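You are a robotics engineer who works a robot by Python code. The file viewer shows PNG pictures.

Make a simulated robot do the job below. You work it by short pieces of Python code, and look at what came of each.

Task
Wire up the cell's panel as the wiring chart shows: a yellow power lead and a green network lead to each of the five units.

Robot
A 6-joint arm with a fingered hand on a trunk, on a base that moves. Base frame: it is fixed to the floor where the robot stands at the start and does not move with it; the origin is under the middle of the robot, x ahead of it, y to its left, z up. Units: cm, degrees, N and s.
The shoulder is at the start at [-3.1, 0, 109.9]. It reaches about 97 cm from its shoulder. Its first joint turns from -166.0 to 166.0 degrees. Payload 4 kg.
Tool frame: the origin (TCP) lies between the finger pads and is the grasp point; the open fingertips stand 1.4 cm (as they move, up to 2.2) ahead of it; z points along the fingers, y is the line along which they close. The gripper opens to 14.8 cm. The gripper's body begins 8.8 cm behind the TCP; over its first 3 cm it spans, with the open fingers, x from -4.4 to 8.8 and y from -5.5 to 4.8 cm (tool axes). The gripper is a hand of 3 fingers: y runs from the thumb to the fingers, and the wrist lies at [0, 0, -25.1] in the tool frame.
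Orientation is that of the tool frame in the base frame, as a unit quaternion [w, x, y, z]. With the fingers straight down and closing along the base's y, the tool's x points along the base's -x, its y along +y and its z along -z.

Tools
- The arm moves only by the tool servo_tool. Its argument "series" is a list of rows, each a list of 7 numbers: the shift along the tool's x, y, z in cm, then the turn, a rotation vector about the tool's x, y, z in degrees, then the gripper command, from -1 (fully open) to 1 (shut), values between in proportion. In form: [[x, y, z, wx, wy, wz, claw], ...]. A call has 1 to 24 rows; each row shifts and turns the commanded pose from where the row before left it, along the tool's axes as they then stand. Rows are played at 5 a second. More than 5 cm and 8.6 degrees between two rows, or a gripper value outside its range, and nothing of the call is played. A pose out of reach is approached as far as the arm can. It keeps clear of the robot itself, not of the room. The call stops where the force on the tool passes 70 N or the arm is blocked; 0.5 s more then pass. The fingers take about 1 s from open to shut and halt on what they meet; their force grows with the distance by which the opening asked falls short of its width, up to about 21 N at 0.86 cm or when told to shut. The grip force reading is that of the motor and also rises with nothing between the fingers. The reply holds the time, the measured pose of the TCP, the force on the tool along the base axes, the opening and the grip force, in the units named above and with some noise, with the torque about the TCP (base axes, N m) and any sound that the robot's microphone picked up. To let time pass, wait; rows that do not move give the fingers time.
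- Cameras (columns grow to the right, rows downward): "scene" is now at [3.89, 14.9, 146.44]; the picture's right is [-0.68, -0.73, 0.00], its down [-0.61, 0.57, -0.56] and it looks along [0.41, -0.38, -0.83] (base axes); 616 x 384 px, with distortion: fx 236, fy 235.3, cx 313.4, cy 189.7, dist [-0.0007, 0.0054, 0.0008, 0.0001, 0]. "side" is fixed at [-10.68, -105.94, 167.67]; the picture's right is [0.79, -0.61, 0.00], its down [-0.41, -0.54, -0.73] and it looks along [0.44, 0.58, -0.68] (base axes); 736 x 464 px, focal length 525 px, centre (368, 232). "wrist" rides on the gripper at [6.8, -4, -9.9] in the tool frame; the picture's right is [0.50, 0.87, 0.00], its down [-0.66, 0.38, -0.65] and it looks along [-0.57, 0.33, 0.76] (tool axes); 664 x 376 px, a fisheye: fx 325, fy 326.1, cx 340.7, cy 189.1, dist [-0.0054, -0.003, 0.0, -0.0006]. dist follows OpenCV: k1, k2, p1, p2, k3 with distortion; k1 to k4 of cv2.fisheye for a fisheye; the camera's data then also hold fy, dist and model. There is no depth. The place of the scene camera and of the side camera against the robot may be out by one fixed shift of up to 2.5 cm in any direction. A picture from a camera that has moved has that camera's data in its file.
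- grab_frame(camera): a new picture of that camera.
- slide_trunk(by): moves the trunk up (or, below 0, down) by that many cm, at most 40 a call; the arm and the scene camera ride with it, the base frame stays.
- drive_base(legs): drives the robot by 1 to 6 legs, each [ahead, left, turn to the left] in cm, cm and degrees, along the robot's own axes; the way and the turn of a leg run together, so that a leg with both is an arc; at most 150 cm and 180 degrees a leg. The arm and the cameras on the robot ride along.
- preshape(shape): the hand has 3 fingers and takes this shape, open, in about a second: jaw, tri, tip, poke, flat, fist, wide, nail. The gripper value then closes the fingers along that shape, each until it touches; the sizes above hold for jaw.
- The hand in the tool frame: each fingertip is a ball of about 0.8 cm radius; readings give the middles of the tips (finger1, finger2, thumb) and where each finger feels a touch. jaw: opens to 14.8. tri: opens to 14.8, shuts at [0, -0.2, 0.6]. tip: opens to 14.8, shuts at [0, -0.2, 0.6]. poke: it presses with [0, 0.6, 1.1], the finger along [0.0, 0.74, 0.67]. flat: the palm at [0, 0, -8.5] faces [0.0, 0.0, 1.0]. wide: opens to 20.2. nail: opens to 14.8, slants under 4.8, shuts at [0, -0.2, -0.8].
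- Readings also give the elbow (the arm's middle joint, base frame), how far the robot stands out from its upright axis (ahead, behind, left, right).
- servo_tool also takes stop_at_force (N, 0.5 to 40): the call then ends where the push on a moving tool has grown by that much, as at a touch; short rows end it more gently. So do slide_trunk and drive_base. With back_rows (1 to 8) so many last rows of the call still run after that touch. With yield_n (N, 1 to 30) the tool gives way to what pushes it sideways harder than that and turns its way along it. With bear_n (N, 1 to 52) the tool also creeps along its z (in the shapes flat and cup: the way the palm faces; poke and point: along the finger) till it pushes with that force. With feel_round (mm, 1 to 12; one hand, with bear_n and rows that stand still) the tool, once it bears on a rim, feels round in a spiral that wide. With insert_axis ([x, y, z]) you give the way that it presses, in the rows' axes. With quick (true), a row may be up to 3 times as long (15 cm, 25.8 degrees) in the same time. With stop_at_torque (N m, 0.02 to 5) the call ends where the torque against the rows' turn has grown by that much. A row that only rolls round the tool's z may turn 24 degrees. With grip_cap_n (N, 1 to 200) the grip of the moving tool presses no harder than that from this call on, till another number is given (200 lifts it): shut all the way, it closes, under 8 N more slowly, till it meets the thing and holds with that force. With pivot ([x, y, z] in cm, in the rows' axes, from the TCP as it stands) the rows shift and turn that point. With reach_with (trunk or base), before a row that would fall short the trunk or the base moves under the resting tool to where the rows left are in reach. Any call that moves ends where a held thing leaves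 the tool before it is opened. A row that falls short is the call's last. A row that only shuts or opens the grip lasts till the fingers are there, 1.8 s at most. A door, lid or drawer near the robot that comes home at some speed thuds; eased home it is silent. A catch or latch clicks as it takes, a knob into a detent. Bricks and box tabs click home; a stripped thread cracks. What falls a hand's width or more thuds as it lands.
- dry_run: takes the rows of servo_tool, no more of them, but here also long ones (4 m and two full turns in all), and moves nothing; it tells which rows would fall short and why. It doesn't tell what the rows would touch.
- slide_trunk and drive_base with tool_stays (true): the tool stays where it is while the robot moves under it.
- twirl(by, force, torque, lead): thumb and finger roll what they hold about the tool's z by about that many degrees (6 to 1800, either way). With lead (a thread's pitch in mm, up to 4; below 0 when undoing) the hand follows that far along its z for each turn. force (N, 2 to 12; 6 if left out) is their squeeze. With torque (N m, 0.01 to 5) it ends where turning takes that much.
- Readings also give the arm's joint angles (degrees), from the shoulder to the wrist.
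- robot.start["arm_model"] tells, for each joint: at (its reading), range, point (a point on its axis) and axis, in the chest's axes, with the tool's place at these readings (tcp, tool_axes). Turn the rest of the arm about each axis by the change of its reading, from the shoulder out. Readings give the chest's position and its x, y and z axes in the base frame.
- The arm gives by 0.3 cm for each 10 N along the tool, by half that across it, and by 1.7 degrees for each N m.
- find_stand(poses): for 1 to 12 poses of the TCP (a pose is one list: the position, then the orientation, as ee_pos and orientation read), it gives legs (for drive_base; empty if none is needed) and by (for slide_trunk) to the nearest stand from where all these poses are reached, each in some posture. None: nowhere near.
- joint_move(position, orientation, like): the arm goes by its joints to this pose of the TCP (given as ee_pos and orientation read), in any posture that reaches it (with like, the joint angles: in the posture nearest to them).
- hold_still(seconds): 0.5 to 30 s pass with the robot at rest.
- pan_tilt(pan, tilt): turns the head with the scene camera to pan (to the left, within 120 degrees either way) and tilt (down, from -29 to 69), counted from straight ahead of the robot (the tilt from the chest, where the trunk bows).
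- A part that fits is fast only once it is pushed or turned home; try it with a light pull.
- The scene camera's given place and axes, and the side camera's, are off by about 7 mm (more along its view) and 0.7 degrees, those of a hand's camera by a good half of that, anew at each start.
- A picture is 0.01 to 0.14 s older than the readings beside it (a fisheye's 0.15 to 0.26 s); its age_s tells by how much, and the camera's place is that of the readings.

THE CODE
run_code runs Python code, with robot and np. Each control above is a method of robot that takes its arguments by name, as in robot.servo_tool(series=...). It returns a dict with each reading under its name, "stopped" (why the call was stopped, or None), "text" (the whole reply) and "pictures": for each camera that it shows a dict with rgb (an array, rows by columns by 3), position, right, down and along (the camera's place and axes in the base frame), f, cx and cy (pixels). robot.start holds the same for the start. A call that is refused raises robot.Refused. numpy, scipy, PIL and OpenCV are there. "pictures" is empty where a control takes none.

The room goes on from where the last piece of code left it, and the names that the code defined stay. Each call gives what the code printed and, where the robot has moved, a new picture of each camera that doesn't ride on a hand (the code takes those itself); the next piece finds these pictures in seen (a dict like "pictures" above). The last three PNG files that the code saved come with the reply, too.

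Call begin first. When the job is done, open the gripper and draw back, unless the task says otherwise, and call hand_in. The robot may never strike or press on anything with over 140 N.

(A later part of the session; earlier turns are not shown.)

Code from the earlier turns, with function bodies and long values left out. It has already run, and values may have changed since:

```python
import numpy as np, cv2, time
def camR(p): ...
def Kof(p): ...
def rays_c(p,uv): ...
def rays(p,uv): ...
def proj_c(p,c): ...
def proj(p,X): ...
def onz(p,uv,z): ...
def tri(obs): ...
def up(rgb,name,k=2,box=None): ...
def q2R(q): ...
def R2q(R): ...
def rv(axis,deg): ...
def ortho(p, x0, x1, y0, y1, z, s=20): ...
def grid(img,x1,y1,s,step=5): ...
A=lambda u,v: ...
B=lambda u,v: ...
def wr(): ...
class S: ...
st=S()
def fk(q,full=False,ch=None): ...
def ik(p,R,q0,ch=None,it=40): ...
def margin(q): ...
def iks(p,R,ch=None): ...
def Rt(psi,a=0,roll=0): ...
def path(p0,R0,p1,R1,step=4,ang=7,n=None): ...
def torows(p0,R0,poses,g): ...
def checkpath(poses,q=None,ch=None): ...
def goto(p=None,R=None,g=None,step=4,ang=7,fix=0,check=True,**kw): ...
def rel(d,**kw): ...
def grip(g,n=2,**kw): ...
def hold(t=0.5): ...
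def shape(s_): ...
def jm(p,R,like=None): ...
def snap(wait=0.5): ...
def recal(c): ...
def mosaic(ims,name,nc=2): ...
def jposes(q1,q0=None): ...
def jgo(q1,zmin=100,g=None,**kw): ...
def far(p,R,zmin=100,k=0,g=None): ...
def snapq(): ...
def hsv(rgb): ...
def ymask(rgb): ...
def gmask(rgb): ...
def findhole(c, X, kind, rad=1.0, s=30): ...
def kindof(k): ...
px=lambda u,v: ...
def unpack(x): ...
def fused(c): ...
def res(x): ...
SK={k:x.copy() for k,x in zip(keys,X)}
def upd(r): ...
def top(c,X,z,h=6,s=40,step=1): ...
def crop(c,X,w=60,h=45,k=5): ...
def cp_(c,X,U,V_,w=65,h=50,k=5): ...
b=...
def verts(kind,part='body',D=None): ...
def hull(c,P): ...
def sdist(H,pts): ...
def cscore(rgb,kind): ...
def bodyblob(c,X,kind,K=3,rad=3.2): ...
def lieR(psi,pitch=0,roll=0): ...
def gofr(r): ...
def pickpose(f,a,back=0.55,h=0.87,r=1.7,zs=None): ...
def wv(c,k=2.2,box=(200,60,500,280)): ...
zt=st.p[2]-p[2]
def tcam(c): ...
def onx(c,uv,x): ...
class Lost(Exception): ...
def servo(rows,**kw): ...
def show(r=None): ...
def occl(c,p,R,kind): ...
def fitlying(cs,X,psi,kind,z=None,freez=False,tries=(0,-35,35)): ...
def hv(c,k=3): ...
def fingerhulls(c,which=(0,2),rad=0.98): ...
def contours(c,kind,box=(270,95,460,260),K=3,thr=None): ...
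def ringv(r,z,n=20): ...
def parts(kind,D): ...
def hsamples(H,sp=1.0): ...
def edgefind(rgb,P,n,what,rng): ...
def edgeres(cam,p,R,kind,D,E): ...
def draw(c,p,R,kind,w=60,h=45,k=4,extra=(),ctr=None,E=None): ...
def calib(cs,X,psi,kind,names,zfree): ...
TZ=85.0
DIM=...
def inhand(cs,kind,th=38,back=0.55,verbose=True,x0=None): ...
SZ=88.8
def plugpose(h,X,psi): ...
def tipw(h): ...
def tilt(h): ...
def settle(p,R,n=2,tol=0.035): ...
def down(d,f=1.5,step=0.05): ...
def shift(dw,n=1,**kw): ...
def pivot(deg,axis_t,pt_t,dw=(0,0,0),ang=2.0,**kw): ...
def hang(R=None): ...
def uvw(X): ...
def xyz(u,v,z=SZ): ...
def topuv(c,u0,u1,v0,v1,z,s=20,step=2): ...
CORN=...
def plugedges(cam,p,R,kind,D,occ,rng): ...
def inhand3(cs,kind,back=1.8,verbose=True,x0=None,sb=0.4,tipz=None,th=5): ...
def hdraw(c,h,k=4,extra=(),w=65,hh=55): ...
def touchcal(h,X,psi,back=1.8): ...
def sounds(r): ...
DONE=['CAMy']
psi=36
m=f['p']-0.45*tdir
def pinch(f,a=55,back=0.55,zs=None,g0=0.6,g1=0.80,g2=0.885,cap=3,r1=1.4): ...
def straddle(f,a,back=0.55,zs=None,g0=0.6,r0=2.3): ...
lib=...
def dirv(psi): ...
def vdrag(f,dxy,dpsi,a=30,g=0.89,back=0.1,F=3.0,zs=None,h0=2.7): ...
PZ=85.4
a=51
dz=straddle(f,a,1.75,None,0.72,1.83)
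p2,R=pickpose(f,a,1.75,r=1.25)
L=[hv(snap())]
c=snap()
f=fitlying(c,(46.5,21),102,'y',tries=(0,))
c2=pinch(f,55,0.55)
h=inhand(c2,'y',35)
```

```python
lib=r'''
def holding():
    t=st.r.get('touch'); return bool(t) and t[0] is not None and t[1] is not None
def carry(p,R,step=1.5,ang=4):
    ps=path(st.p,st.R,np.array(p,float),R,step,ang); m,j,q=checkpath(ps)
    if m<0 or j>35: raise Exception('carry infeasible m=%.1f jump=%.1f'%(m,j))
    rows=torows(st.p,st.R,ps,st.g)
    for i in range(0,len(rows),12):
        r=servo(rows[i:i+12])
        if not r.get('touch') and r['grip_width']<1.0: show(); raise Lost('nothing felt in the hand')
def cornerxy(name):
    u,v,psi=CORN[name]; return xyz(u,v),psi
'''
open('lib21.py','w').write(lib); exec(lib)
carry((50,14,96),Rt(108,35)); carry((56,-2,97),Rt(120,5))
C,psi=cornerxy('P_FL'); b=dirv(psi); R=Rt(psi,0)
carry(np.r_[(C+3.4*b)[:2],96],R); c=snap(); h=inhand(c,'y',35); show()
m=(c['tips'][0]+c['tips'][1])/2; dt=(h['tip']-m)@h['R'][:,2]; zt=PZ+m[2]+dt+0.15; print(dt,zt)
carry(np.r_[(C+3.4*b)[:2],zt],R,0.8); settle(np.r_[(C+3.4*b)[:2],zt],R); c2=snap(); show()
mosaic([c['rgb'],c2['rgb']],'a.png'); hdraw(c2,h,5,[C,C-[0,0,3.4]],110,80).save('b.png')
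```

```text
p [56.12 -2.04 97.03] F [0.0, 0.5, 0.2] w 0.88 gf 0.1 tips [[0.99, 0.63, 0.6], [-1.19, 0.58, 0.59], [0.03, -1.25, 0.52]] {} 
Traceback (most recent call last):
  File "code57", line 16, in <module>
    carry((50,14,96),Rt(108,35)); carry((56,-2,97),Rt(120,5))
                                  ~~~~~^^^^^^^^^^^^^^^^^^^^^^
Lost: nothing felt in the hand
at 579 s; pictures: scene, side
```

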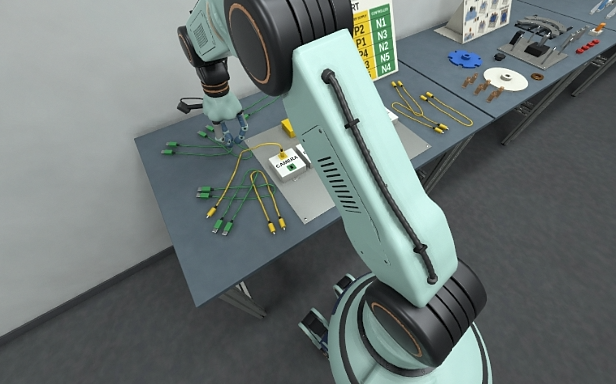

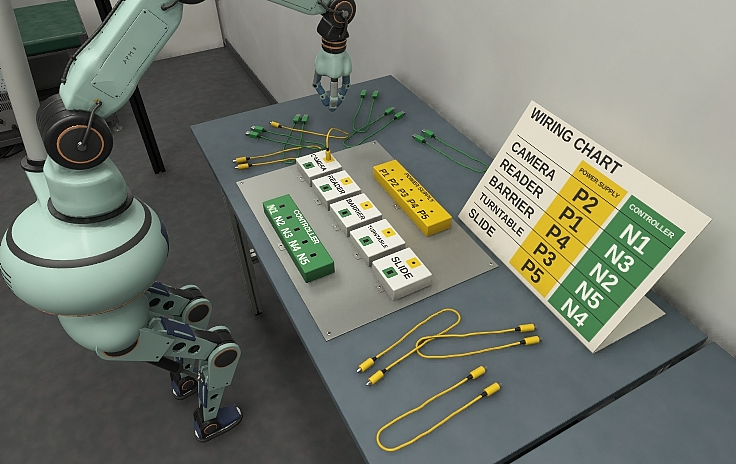

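```python
lib=r'''
def cang(n=3):
    # angle of the two finger contacts above the plug's middle (deg), from the touch readings
    A=[]
    for _ in range(n):
        r=hold(); t=r.get('touch')
        if not t or t[0] is None or t[1] is None: continue
        dn=st.R.T@np.array([0,0,-1.]); v=[np.array(t[i])-r['fingertips'][i] for i in(0,1)]
        A.append(np.mean([np.degrees(np.arctan2(x@dn,abs(x[0]))) for x in v]))
    return np.mean(A) if A else None
def pinch(f,a=55,back=0.55,zs=None,g0=0.6,g1=0.80,g2=0.885,cap=3,r1=1.4,Fs=6):
    r0=0.78+3.75*(1-g0)
    dz=straddle(f,a,back,zs,g0,r0)
    if abs(dz)>0.35: raise Exception('odd touch height')
    p2,R=pickpose(f,a,back,r=r1,zs=zs); p2[2]+=dz-0.03
    goto(p2,R,g=g1,step=0.1,grip_cap_n=cap); hold()
    grip(g2); hold(); show()
    for k in range(7):
        if st.r['mean force'][2]>Fs: break
        shift([0,0,-0.1]); hold()
    mt=(np.array(st.r['fingertips'][0])+st.r['fingertips'][1])/2; print('seated after',k,'finger height %.2f'%((st.p+st.R@mt)[2]-(zs or TZ))); show()
    shift([0,0,1.2],5); print('contact angle',cang()); c=snap(); show(); return c
'''
open('lib22.py','w').write(lib); exec(lib)
goto((46,17,92),Rt(110,30),g=0.0); c=snap()
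f=fitlying(c,(45.5,15.5),115,'y'); print(f['x'],f['err'])
mosaic([top(c,(46,14),85.6,8,37.5,1),draw(c,f['p'],f['R'],'y',75,75,4)],'a.png')
```

```text
[ 47.05  14.25 112.14  85.65  -0.     0.  ] 0.2083890129024577
at 582 s; pictures: scene, side, a.png
```

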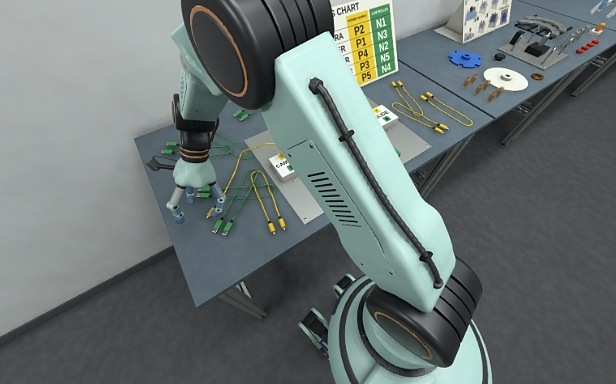

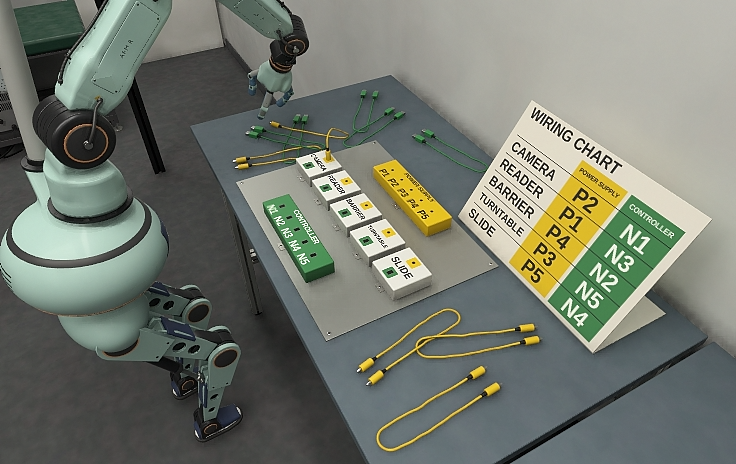

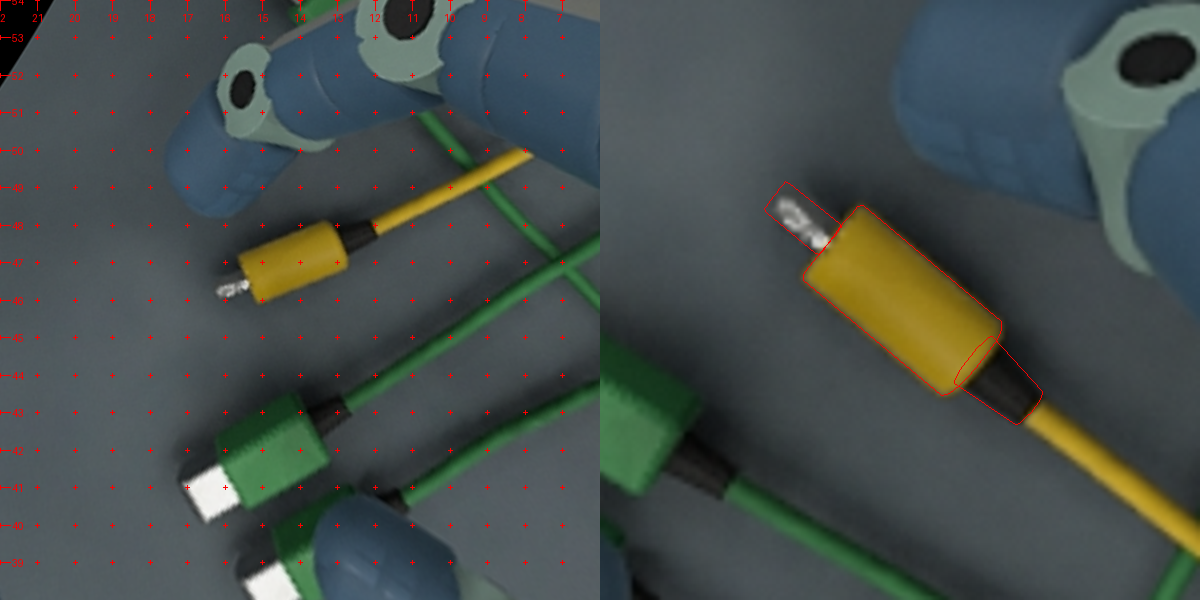

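```python
c2=pinch(f,45,0.55); h=inhand(c2,'y',45)
c3_=snap(4); h3=inhand(c3_,'y',45,x0=h['x']); print(cang())
mosaic([hdraw(c2,h),hdraw(c3_,h3)],'a.png')
```

```text
touch dz -0.03 2 [[1.57, 1.35, 1.48], None, None]
p [47.14 13.85 86.69] F [0.08, -0.17, 0.48] w 1.31 gf 2.7 tips [[1.17, 0.47, 0.64], [-1.3, 0.59, 0.63], [0.05, -1.05, 0.44]] {'touch': [[0.63, 0.61, 0.67], [-0.76, 0.59, 0.61], None]} 
seated after 5 finger height 0.88
p [47.28 13.75 86.45] F [-0.13, -1.95, 6.86] w 1.34 gf 2.6 tips [[1.18, 0.28, 0.48], [-1.33, 0.28, 0.57], [-0.07, -1.16, 0.34]] {'touch': [[0.87, 0.67, 0.69], [-0.97, 0.63, 0.81], [-0.09, -0.69, 0.9]]} 
STOP: stopped in row 4: the held thing left the tool; the commanded pose is now the measured one
p [47.19 13.88 86.85] F [0.3, -0.2, -0.3] w 1.32 gf 3.3 tips [[1.15, 0.45, 0.46], [-1.34, 0.46, 0.53], [0.04, -1.11, 0.43]] {'touch': [[0.65, 0.59, 0.61], [-0.64, 0.54, 0.59], None]} [stop]
Traceback (most recent call last):
  File "code59", line 2, in <module>
    c2=pinch(f,45,0.55); h=inhand(c2,'y',45)
Lost: stopped in row 4: the held thing left the tool; the commanded pose is now the measured one
at 604 s; pictures: scene, side
```

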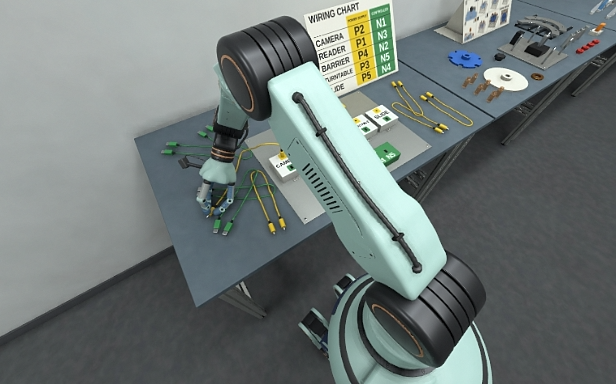

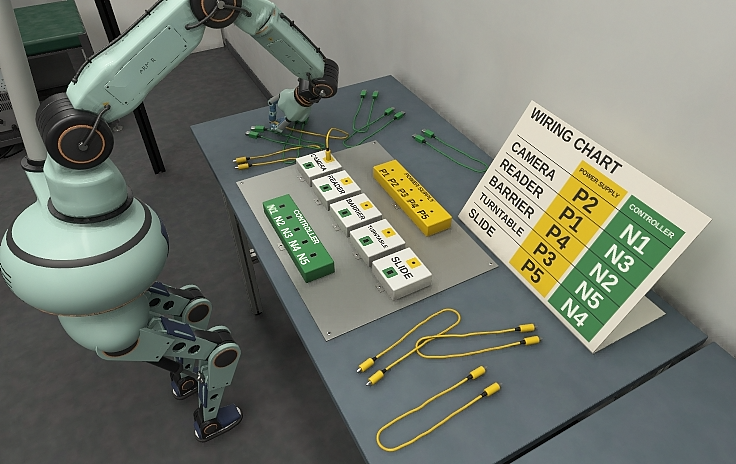

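```python
shift([0,0,1.5],5); print(cang()); c2=snap(); show(); h=inhand(c2,'y',45)
c3_=snap(4); h3=inhand(c3_,'y',45,x0=h['x']); print(cang())
mosaic([hdraw(c2,h),hdraw(c3_,h3)],'a.png')
```

```text
16.228265214159606
p [47.17 13.87 88.31] F [0.06, 0.1, -0.3] w 1.32 gf 3.0 tips [[1.15, 0.45, 0.46], [-1.34, 0.46, 0.53], [0.04, -1.11, 0.43]] {'touch': [[0.6, 0.75, 0.61], [-0.6, 0.63, 0.61], None]} 
inhand tip [-0.1  -1.28  2.49] ang [49.7 -0.2  0. ] fing [-0.   -0.4  -0.37] n [56, 19, 11] err 0.19
inhand tip [-0.09 -1.29  2.48] ang [50.   0.1  0. ] fing [-0.   -0.4  -0.37] n [56, 13, 12] err 0.20
15.254636554448664
at 613 s; pictures: scene, side, a.png
```

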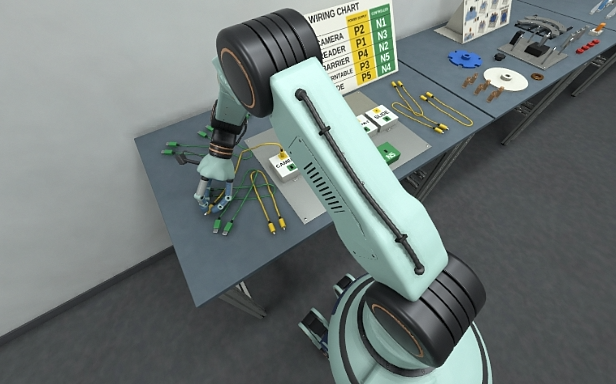

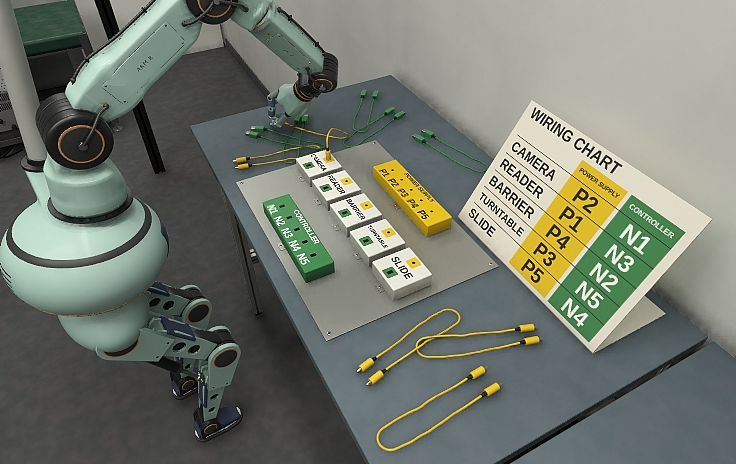

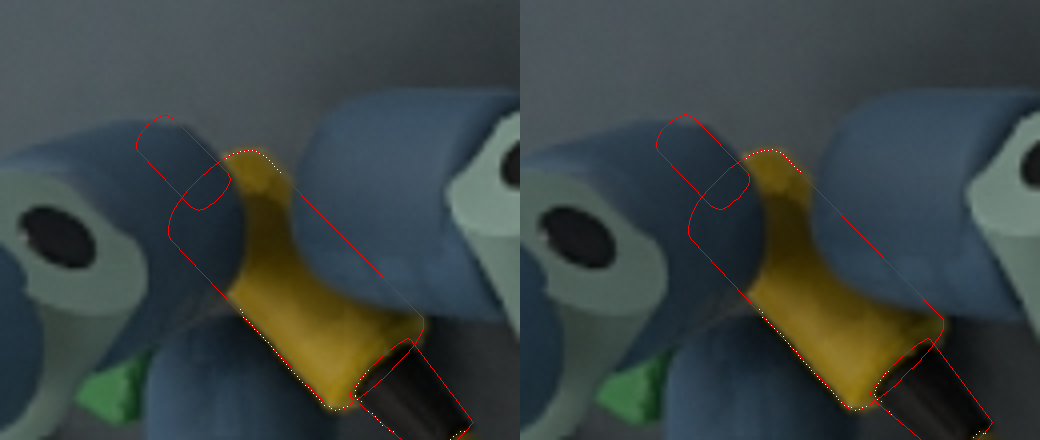

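```python
lib=r'''
def servo(rows,**kw):
    i=0; tries=0
    while i<len(rows):
        chunk=rows[i:i+24]; r=upd(robot.servo_tool(series=chunk,**kw)); st.g=chunk[-1][6]
        if r.get('heard'): st.heard.append(r['heard']); print('heard',r['heard'])
        if r['stopped']:
            if 'as much as was asked' in r['stopped']: break
            if 'held thing left' in r['stopped'] and holding() and tries<3:
                k=int(r['stopped'].split('row ')[1].split(':')[0]); print('(false loss in row %d)'%k); i+=k; tries+=1; continue
            print('STOP:',r['stopped']); show(); raise Lost(r['stopped'])
        i+=24
    return r
st.heard=[]
'''
open('lib23.py','w').write(lib); exec(lib)
carry((46,13.5,92),Rt(115,25),0.8,3); print(cang(1))
C,psi=cornerxy('CAM_FL'); b=dirv(psi)
carry((41,3,93),Rt(psi,-20),0.8,3); print(cang(1))
carry(np.r_[(C+4.5*b)[:2],91],Rt(psi,-42),0.8,3); c=snap(); show(); h=inhand(c,'y',48)
mosaic([c['rgb']],'a.png',1); hdraw(c,h,4,[C,C-[0,0,3.4]],110,90).save('b.png')
```

```text
14.731363251252834
7.067081053751057
p [38.37 -3.7  90.98] F [0.03, 0.05, -0.32] w 1.32 gf 3.0 tips [[1.15, 0.45, 0.46], [-1.17, 0.49, 0.49], [0.04, -1.11, 0.43]] {'touch': [[0.6, 0.65, 0.68], [-0.61, 0.66, 0.64], None]} 
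inhand tip [-0.21 -1.24  2.46] ang [48.5 -4.4  0. ] fing [ 0.   -0.36 -0.36] n [56, 32, 9] err 0.19
at 622 s; pictures: scene, side, a.png, b.png
```

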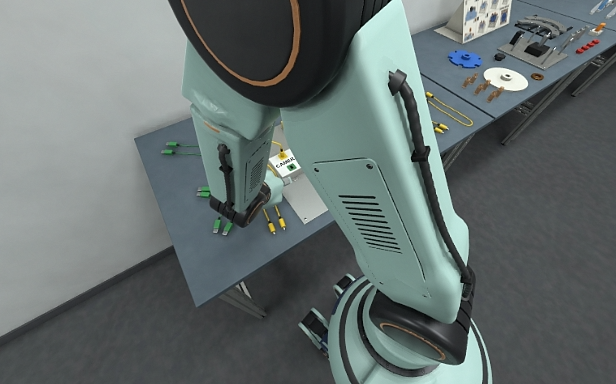

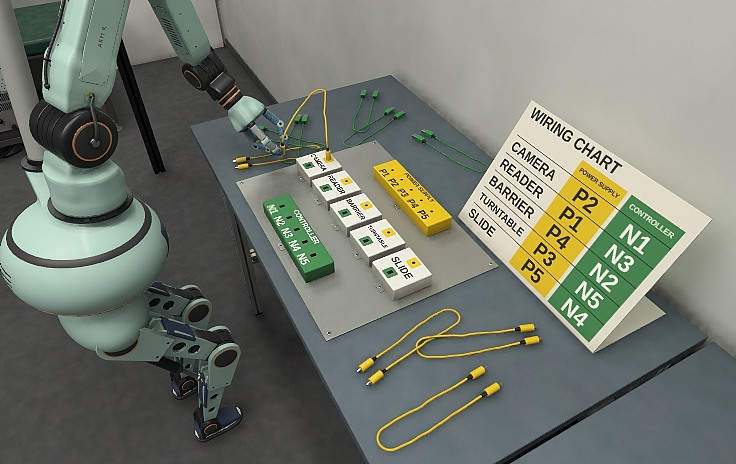

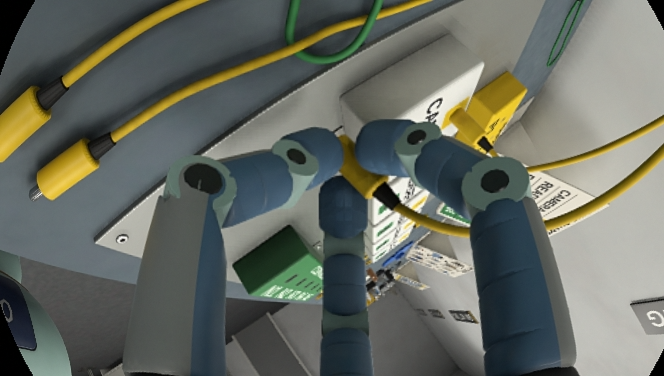

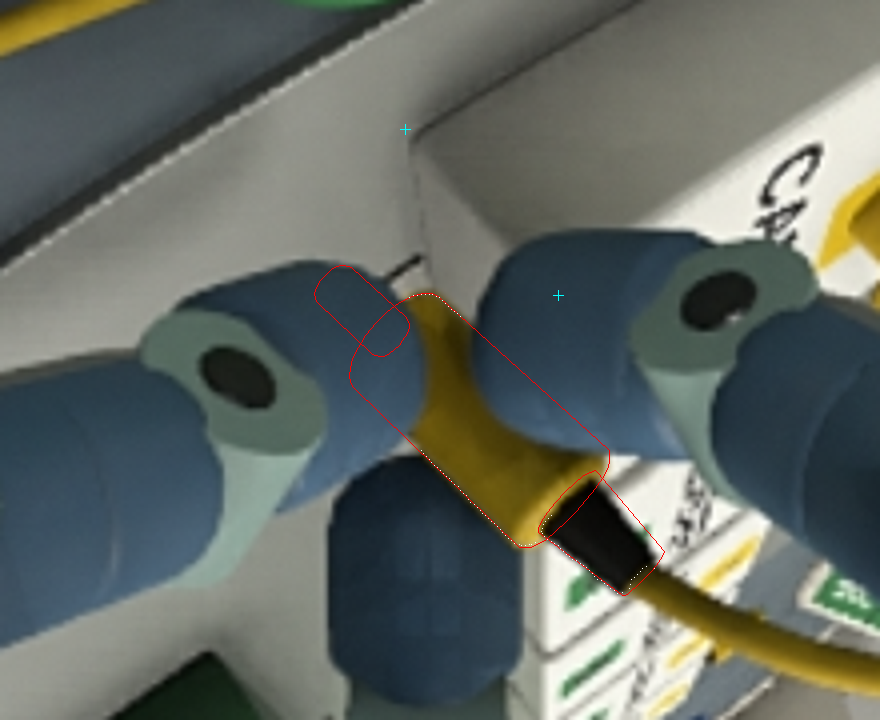

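```python
R=Rt(psi,-44); m=(c['tips'][0]+c['tips'][1])/2
pc=h['p']+h['R'][:,2]*((m-h['p'])@h['R'][:,2])   # axis point at the pinch
dt=(h['tip']-pc)@h['R'][:,2]; Wp=np.r_[(C+1.2*b)[:2],PZ+dt+0.2]
goto(Wp+b*1.5-R@pc,R,step=1); goto(Wp-R@pc,R,step=0.5); settle(Wp-R@pc,R)
L=[]
def cst():
    c=snap(); mt=(c['tips'][0]+c['tips'][1])/2; w=st.p+st.R@mt-C; print('fingerline out %.2f side %.2f z %.2f'%(w@b,np.cross(b,w)[2],w[2]+SZ-PZ),'Fb %.1f'%(np.array(st.r['mean force'])@b)); show(); L.append(hv(c,2.5)); return c
cst()
shift(-b*0.8,14,stop_at_force=1.5); cst()
pivot(22,[1,0,0],pc,-b*0.05); cst()
pivot(22,[1,0,0],pc,-b*0.05); c=cst()
mosaic(L,'a.png',2)
```

```text
(false loss in row 3)
fingerline out 1.50 side -0.02 z 2.81 Fb -0.3
p [39.64 -5.62 88.23] F [0.58, 0.06, -0.06] w 1.32 gf 2.9 tips [[1.15, 0.45, 0.46], [-1.17, 0.49, 0.49], [0.04, -1.11, 0.43]] {'touch': [[0.63, 0.64, 0.58], [-0.58, 0.54, 0.61], None]} 
fingerline out 0.99 side -0.03 z 2.77 Fb 0.2
p [39.94 -6.02 88.23] F [0.13, 0.35, -0.41] w 1.32 gf 2.5 tips [[1.16, 0.41, 0.54], [-1.17, 0.49, 0.49], [0.04, -1.11, 0.43]] {'touch': [[0.59, 0.58, 0.61], [-0.6, 0.47, 0.54], None]} 
fingerline out 1.00 side -0.05 z 2.86 Fb 0.8
p [39.99 -6.06 88.57] F [-0.55, 0.54, -0.38] w 1.32 gf 2.5 tips [[1.16, 0.41, 0.54], [-1.17, 0.49, 0.49], [0.04, -1.11, 0.43]] {'touch': [[0.62, 0.54, 0.45], [-0.63, 0.52, 0.62], None]} 
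fingerline out 0.83 side -0.19 z 2.90 Fb 2.2
p [40.26 -6.27 88.86] F [-0.89, 2.05, 0.37] w 1.31 gf 2.9 tips [[1.35, 0.47, 0.55], [-1.25, 0.43, 0.56], [0.04, -1.11, 0.43]] {'touch': [[0.72, 0.5, 0.52], [-0.59, 0.47, 0.63], None]}
at 637 s; pictures: scene, side, a.png
```

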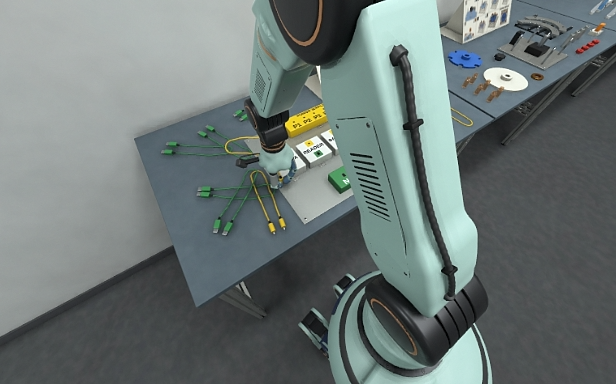

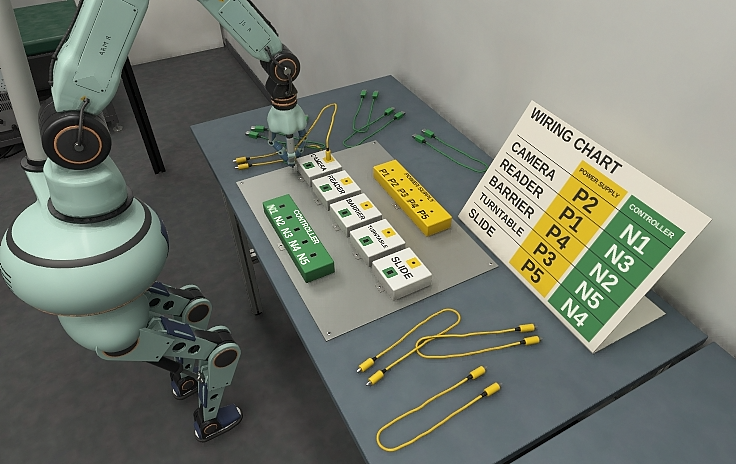

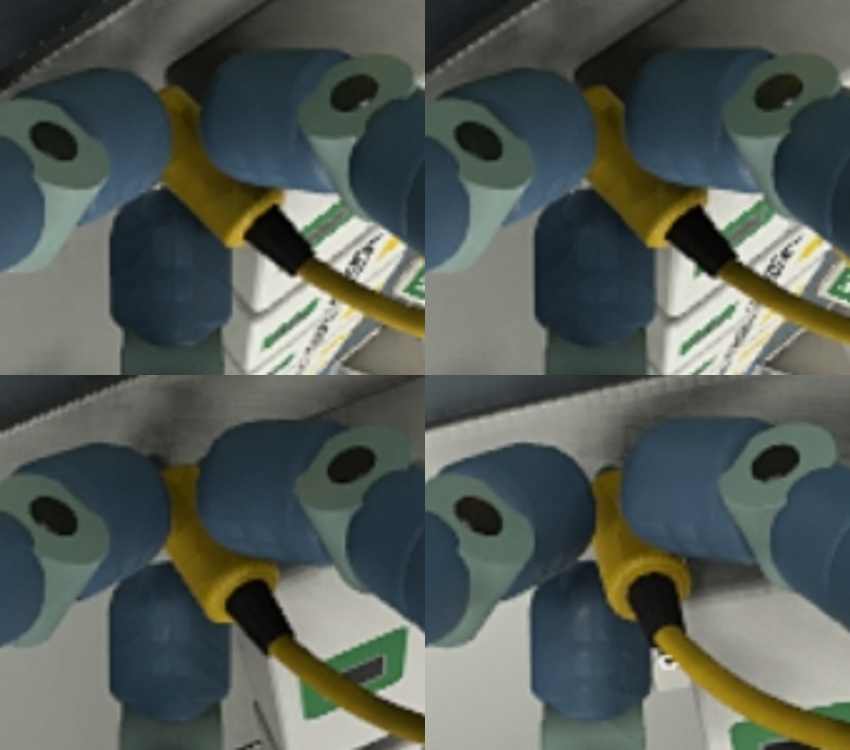

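```python
L=[]; side=np.array([-b[1],b[0],0])
shift(side*0.08+[0,0,-0.08])
for k in range(5):
    shift(-b*0.2,3); c=cst()
    mt=(c['tips'][0]+c['tips'][1])/2
    if (st.p+st.R@mt-C)@b<0.15 or np.array(st.r['mean force'])@b>7: break
mosaic(L,'a.png',3)
```

```text
fingerline out 0.78 side -0.05 z 2.90 Fb 3.0
p [40.24 -6.48 88.83] F [-1.03, 3.0, -0.39] w 1.31 gf 2.9 tips [[1.35, 0.25, 0.49], [-1.25, 0.43, 0.56], [0.04, -1.11, 0.43]] {'touch': [[0.75, 0.39, 0.48], [-0.61, 0.44, 0.65], None]} 
fingerline out 0.41 side -0.07 z 2.86 Fb 2.5
p [40.37 -6.67 88.8 ] F [-1.31, 2.09, -0.05] w 1.31 gf 3.0 tips [[1.33, 0.42, 0.54], [-1.17, 0.53, 0.54], [0.03, -1.17, 0.47]] {'touch': [[0.77, 0.31, 0.4], [-0.56, 0.3, 0.62], [-0.01, -0.57, 0.44]]} 
fingerline out 0.16 side -0.05 z 2.90 Fb 2.7
p [40.48 -6.85 88.77] F [-1.72, 2.12, 0.5] w 1.33 gf 2.7 tips [[1.25, 0.56, 0.46], [-1.13, 0.49, 0.48], [0.02, -1.3, 0.48]] {'touch': [[0.58, 0.2, 0.45], [-0.62, 0.28, 0.59], [-0.13, -0.74, 0.48]]} 
fingerline out 0.02 side 0.02 z 2.95 Fb 4.3
p [40.59 -7.   88.84] F [-1.92, 3.9, 0.06] w 1.34 gf 3.1 tips [[1.13, 0.46, 0.49], [-1.13, 0.49, 0.48], [-0.04, -1.43, 0.49]] {'touch': [[0.59, 0.26, 0.33], [-0.57, 0.46, 0.42], [-0.06, -0.93, 0.49]]}
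at 647 s; pictures: scene, side, a.png
```

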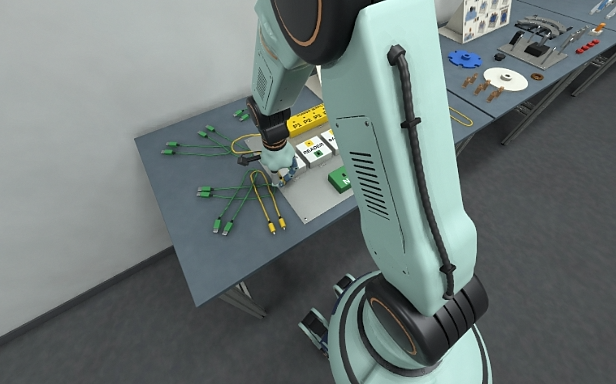

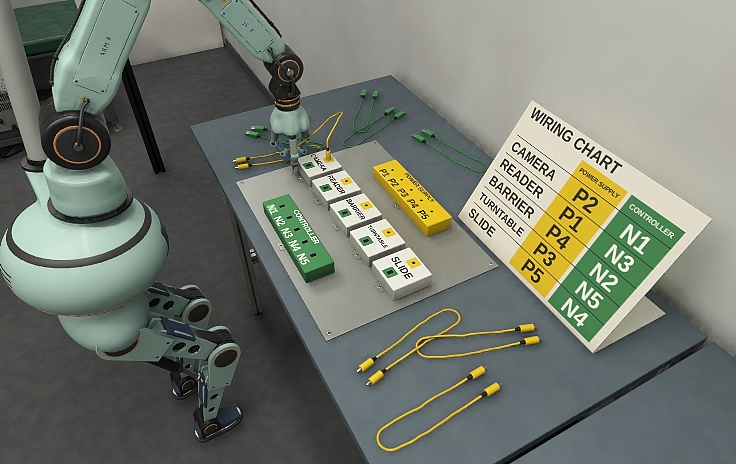

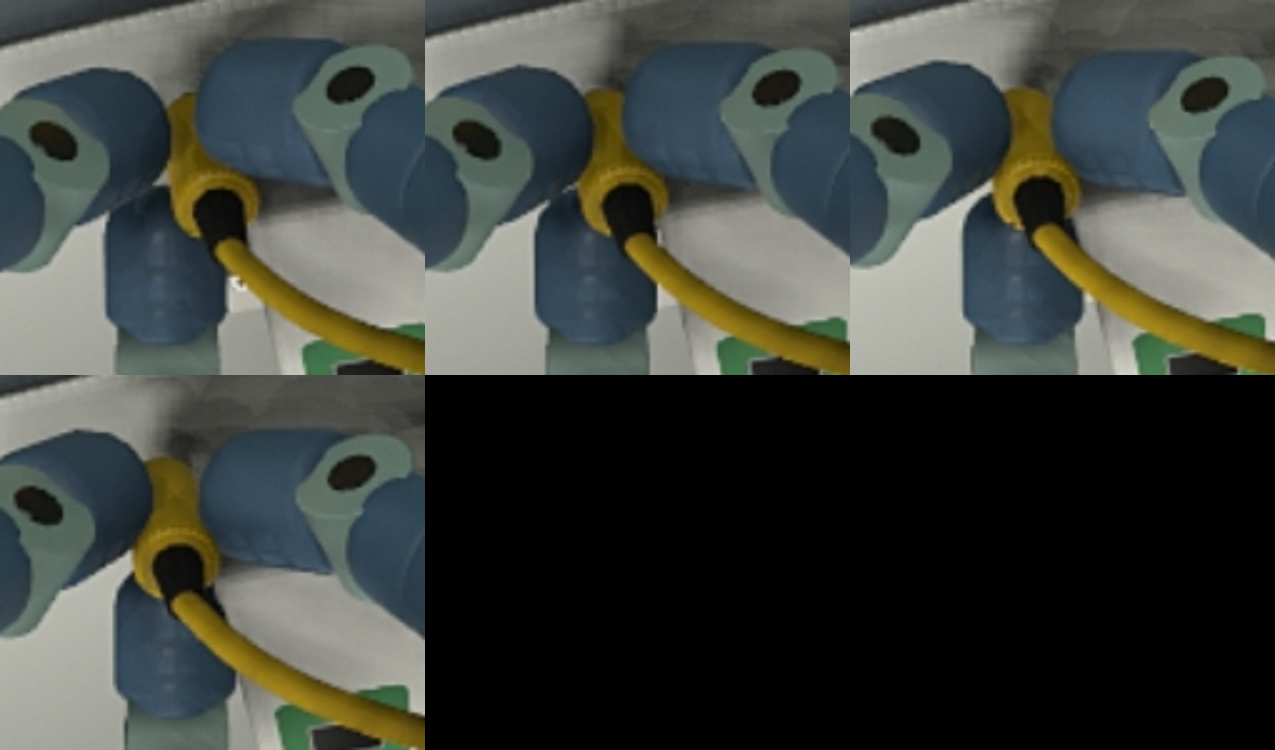

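```python
shift(b*0.12); grip(1.0,2,grip_cap_n=10); hold(); grip(1.0,2,grip_cap_n=21); hold(); show()
shift(b*1.0+[0,0,0.4],3); shift([0,0,5.5],4); c=snap(); show(); h=inhand3(c,'y',back=0.45,th=0)
hdraw(c,h,6).save('a.png')
```

```text
p [40.49 -7.   88.76] F [-1.75, 1.79, 0.2] w 1.18 gf 21.4 tips [[0.83, 0.51, 0.36], [-0.84, 0.5, 0.42], [-0.02, -1.26, 0.44]] {'touch': [[0.5, 0.21, 0.45], [-0.5, 0.19, 0.55], [-0.18, -0.77, 0.5]]} 
p [39.92 -6.28 94.6 ] F [0.69, -0.05, -0.38] w 1.17 gf 21.0 tips [[0.83, 0.51, 0.36], [-0.84, 0.5, 0.42], [-0.01, -1.2, 0.48]] {'touch': [[0.45, 0.38, 0.35], [-0.64, 0.29, 0.45], [-0.08, -0.7, 0.51]]} 
inhand3 tip [-0.36 -0.08  3.11] ang [ 0.  -7.2  0. ] fing [ 0.02  0.02 -0.47] n [25, 38, 18] err 0.25
at 652 s; pictures: scene, side, a.png
```

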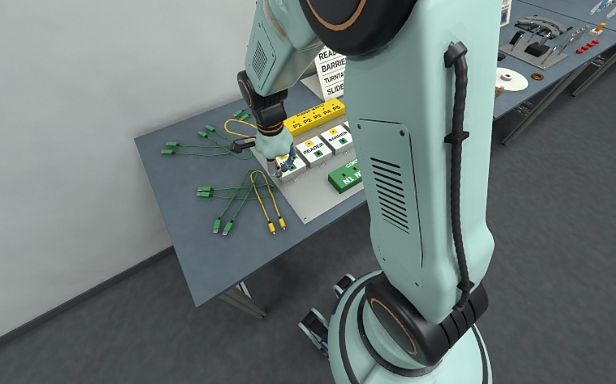

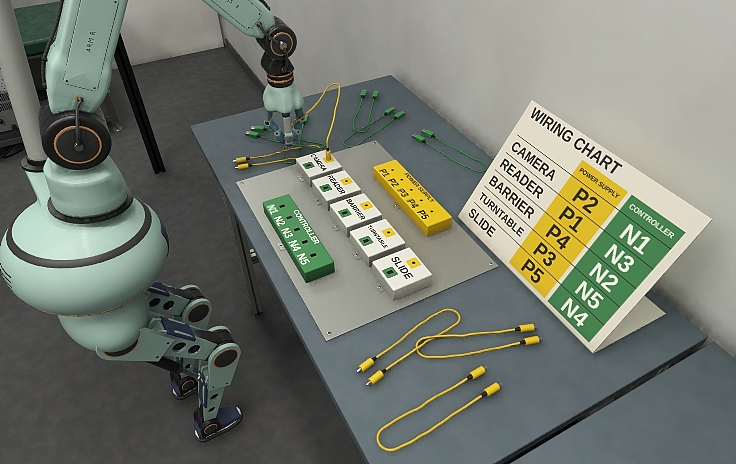

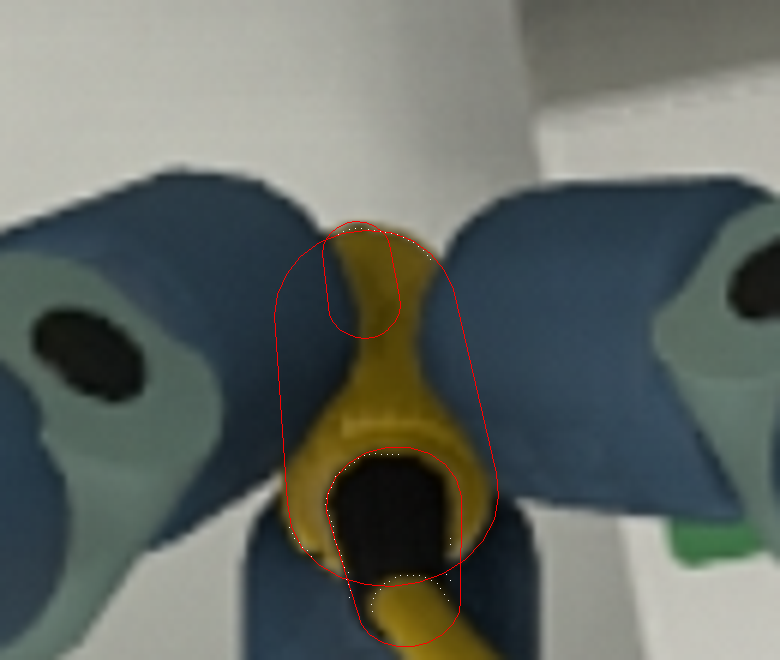

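```python
lib=r'''
def sockfix(name,c=None,verbose=True):
    c=c or snap(); uv=findhole(c,SK[name],kindof(name),0.5)
    if uv is None:
        if verbose: print('socket not seen')
        return None,c
    d=onz(c,uv,SK[name][2])[0]-SK[name]
    if verbose: print('socket seen off by',d)
    return d,c
def pushin(h,S_,Fmax=17,lat=5):
    st.heard=[]; log=[]
    down(1.6,2.0,0.06); hold(); z0=tipw(h)[2]-S_[2]; print('first contact',tipw(h)-S_,st.r['mean force'])
    for k in range(26):
        shift([0,0,-0.1]); hold(); F=st.r['mean force']; z=tipw(h)[2]-S_[2]; log.append((round(float(z),2),round(F[2],1)))
        if st.r.get('heard'): st.heard.append(st.r['heard'])
        if np.hypot(F[0],F[1])>1.5: shift(np.r_[F[0],F[1],0]*0.012)
        if F[2]>Fmax or np.hypot(F[0],F[1])>lat or (st.heard and F[2]>12): break
    print(log,'F',F,st.heard); return bool(st.heard),z
def pulltest(h,S_,Fp=2.0):
    z0=tipw(h)[2]; F=st.r['mean force']; shift([0,0,max(0.05,F[2]*0.03)],2)
    for k in range(12):
        hold(); F=st.r['mean force']
        if F[2]<-Fp or tipw(h)[2]-z0>0.45: break
        shift([0,0,0.08])
    print('pull',F,'rise %.2f'%(tipw(h)[2]-z0)); ok=F[2]<-Fp and tipw(h)[2]-z0<0.3
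    shift([0,0,min(0,F[2]*0.035)]); return ok
def letgo(name,psi,g=0.62):
    kind=kindof(name); grip(g,3); ca=snap(); shift([0,0,2.5],3); cb=snap(); pv=SK[name]+[0,0,DIM[kind]['L']/2]
    return [draw(x,pv,Rt(psi),kind,65,55,4) for x in(ca,cb)]
'''
open('lib24.py','w').write(lib); exec(lib)
S_=SK['P2']; psi=185
carry((44,-15,103),Rt(140,0),2,5)
p,R=plugpose(h,S_+[0,0,6],psi); carry(p,R,2,5)
p,R=plugpose(h,S_+[0,0,2.0],psi); carry(p,R,2,5); d,c=sockfix('P2'); h2=inhand3(c,'y',back=0.45,th=0,x0=h['x']); L=[hdraw(c,h,4,[S_])]
p,R=plugpose(h,S_+[0,0,0.35],psi); goto(p,R,step=0.6); settle(p,R); c=snap(); L.append(hdraw(c,h,4,[S_]))
ok,z=pushin(h,S_); L.append(hdraw(snap(),h,4,[S_]))
mosaic(L,'a.png',3)
```

```text
socket seen off by [ 0.07 -0.04  0.  ]
inhand3 tip [-0.06 -0.28  3.35] ang [ 3.1 -1.  -0. ] fing [ 0.01  0.06 -0.69] n [20, 32, 17] err 0.39
first contact [-0.01 -0.09 -0.13] [-0.33, -0.01, -0.31]
heard snap
[(-0.13, 2.3), (-0.22, 3.8), (-0.23, 4.2), (-0.31, 5.2), (-0.31, 5.2), (-0.42, 6.9), (-0.42, 7.7), (-0.51, 8.9), (-0.51, 9.7), (-0.48, 11.1), (-0.66, 8.4), (-0.82, 8.9), (-0.92, 9.4), (-0.87, 10.1), (-0.95, 11.6), (-0.91, 13.6)] F [0.54, -0.07, 13.55] ['snap']
at 681 s; pictures: scene, side, a.png
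```

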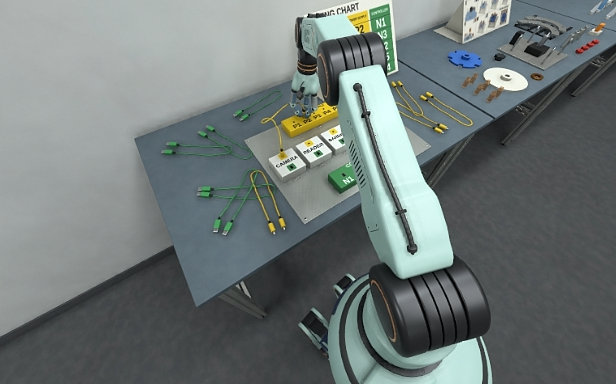

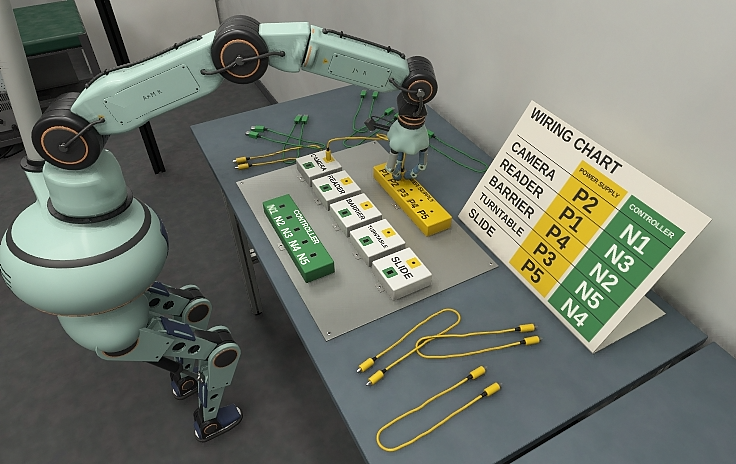

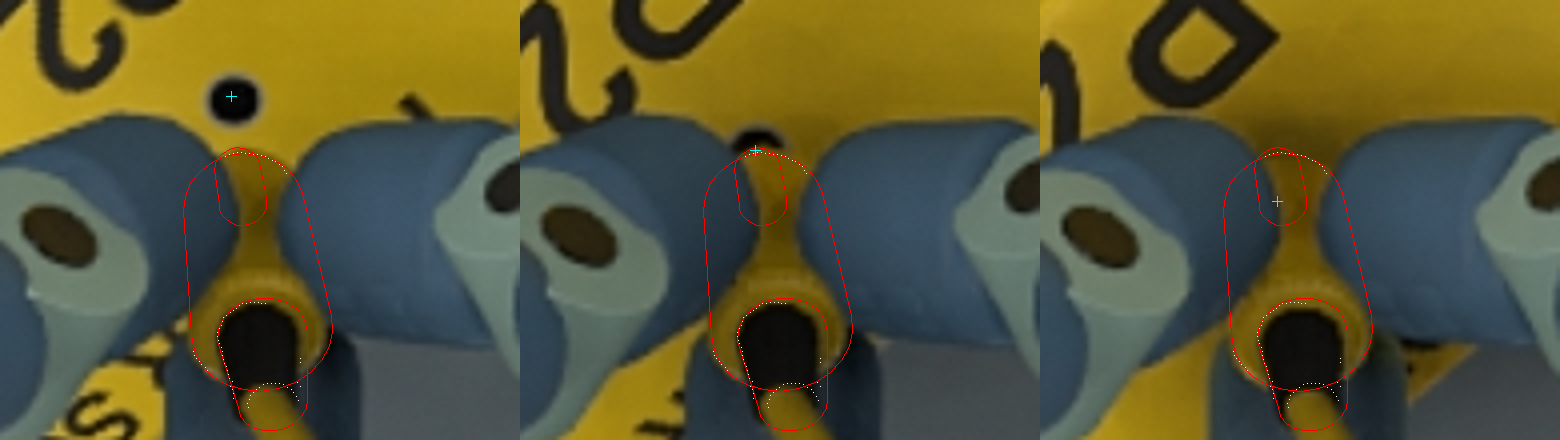

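```python
print(pulltest(h,S_)); L=letgo('P2',psi); DONE.append('P2')
goto(st.p+[0,0,5],g=0.2,step=2); goto((50,-27,106),Rt(185,0),g=0.0,step=2); show()
far((40,-8,108),Rt(171,10)); c=snap()
mosaic(L,'a.png'); up(c['rgb'],'b.png',1.3)
```

```text
pull [-0.54, -0.06, -2.32] rise 0.05
True
p [ 50.05 -26.89 105.91] F [-0.4, 1.1, 0.2] w 7.3 gf 0.0 tips [[3.91, 2.25, 0.66], [-3.83, 2.18, 0.56], [0.02, -4.47, 0.62]] {}
at 697 s; pictures: scene, side, a.png, b.png
```

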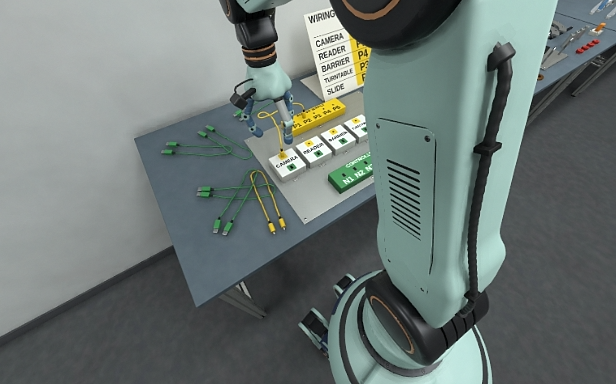

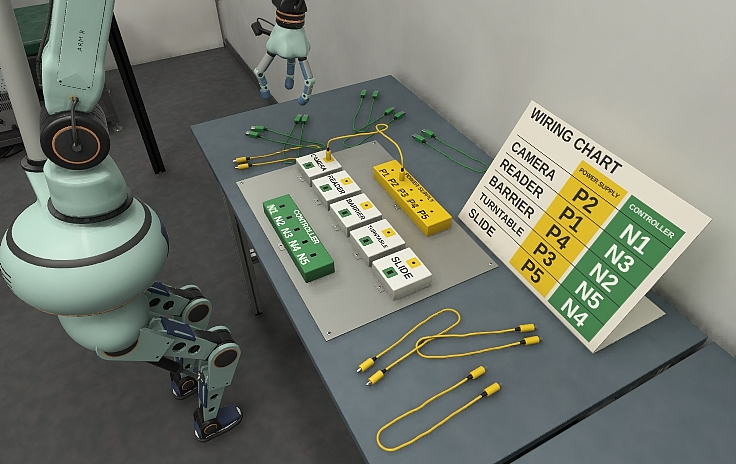

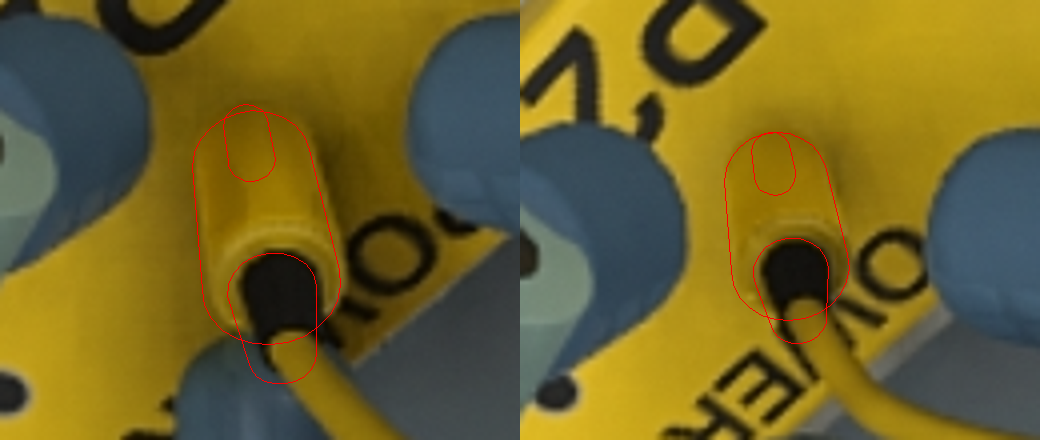

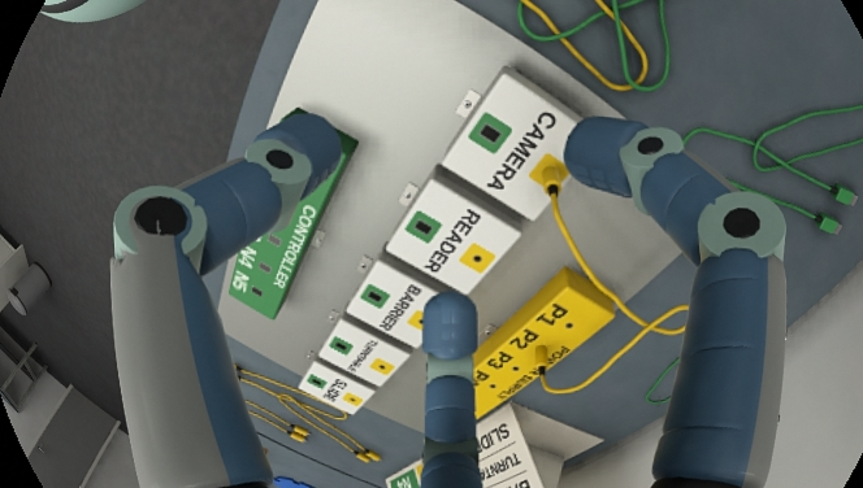

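```python
goto((44,1,95),Rt(150,35),g=-1); ca=snap()
goto((66,0,98),Rt(120,30)); cb=snap()
top(ca,(46,1),85.3,9,55,3).save('a.png'); top(cb,(68,3),85.3,15,30,5).save('b.png')
```

```text
Traceback (most recent call last):
  File "code67", line 3, in <module>
    goto((66,0,98),Rt(120,30)); cb=snap()
    ~~~~^^^^^^^^^^^^^^^^^^^^^^
Exception: path infeasible m=-999.0 jump=999.0 q=[  8.36  59.36   0.    30.61  22.87 101.95  46.99]
at 699 s; pictures: scene, side
```

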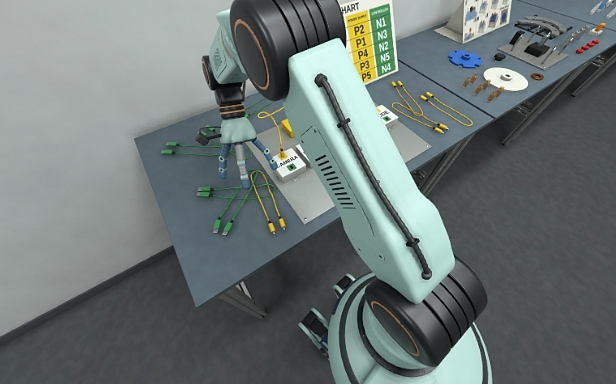

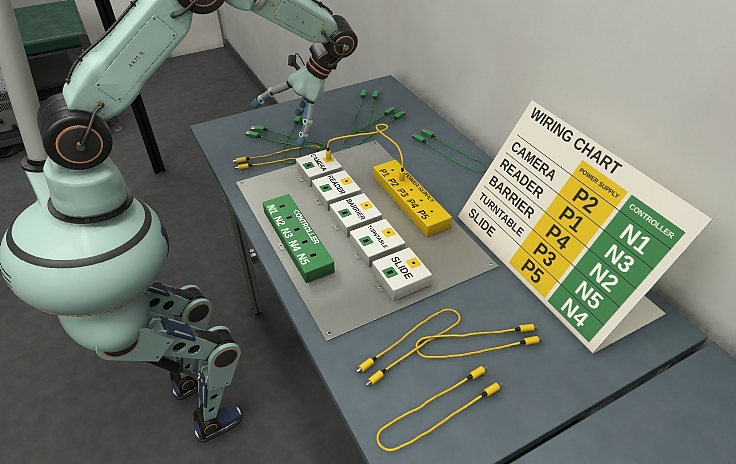

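```python
goto((55,3,100),Rt(130,25)); goto((64,3,100),Rt(60,25)); cb=snap()
mosaic([top(ca,(46,1),85.3,9,40,3),top(cb,(68,3),85.3,15,24,5)],'a.png')
```

```text
at 703 s; pictures: scene, side, a.png
```

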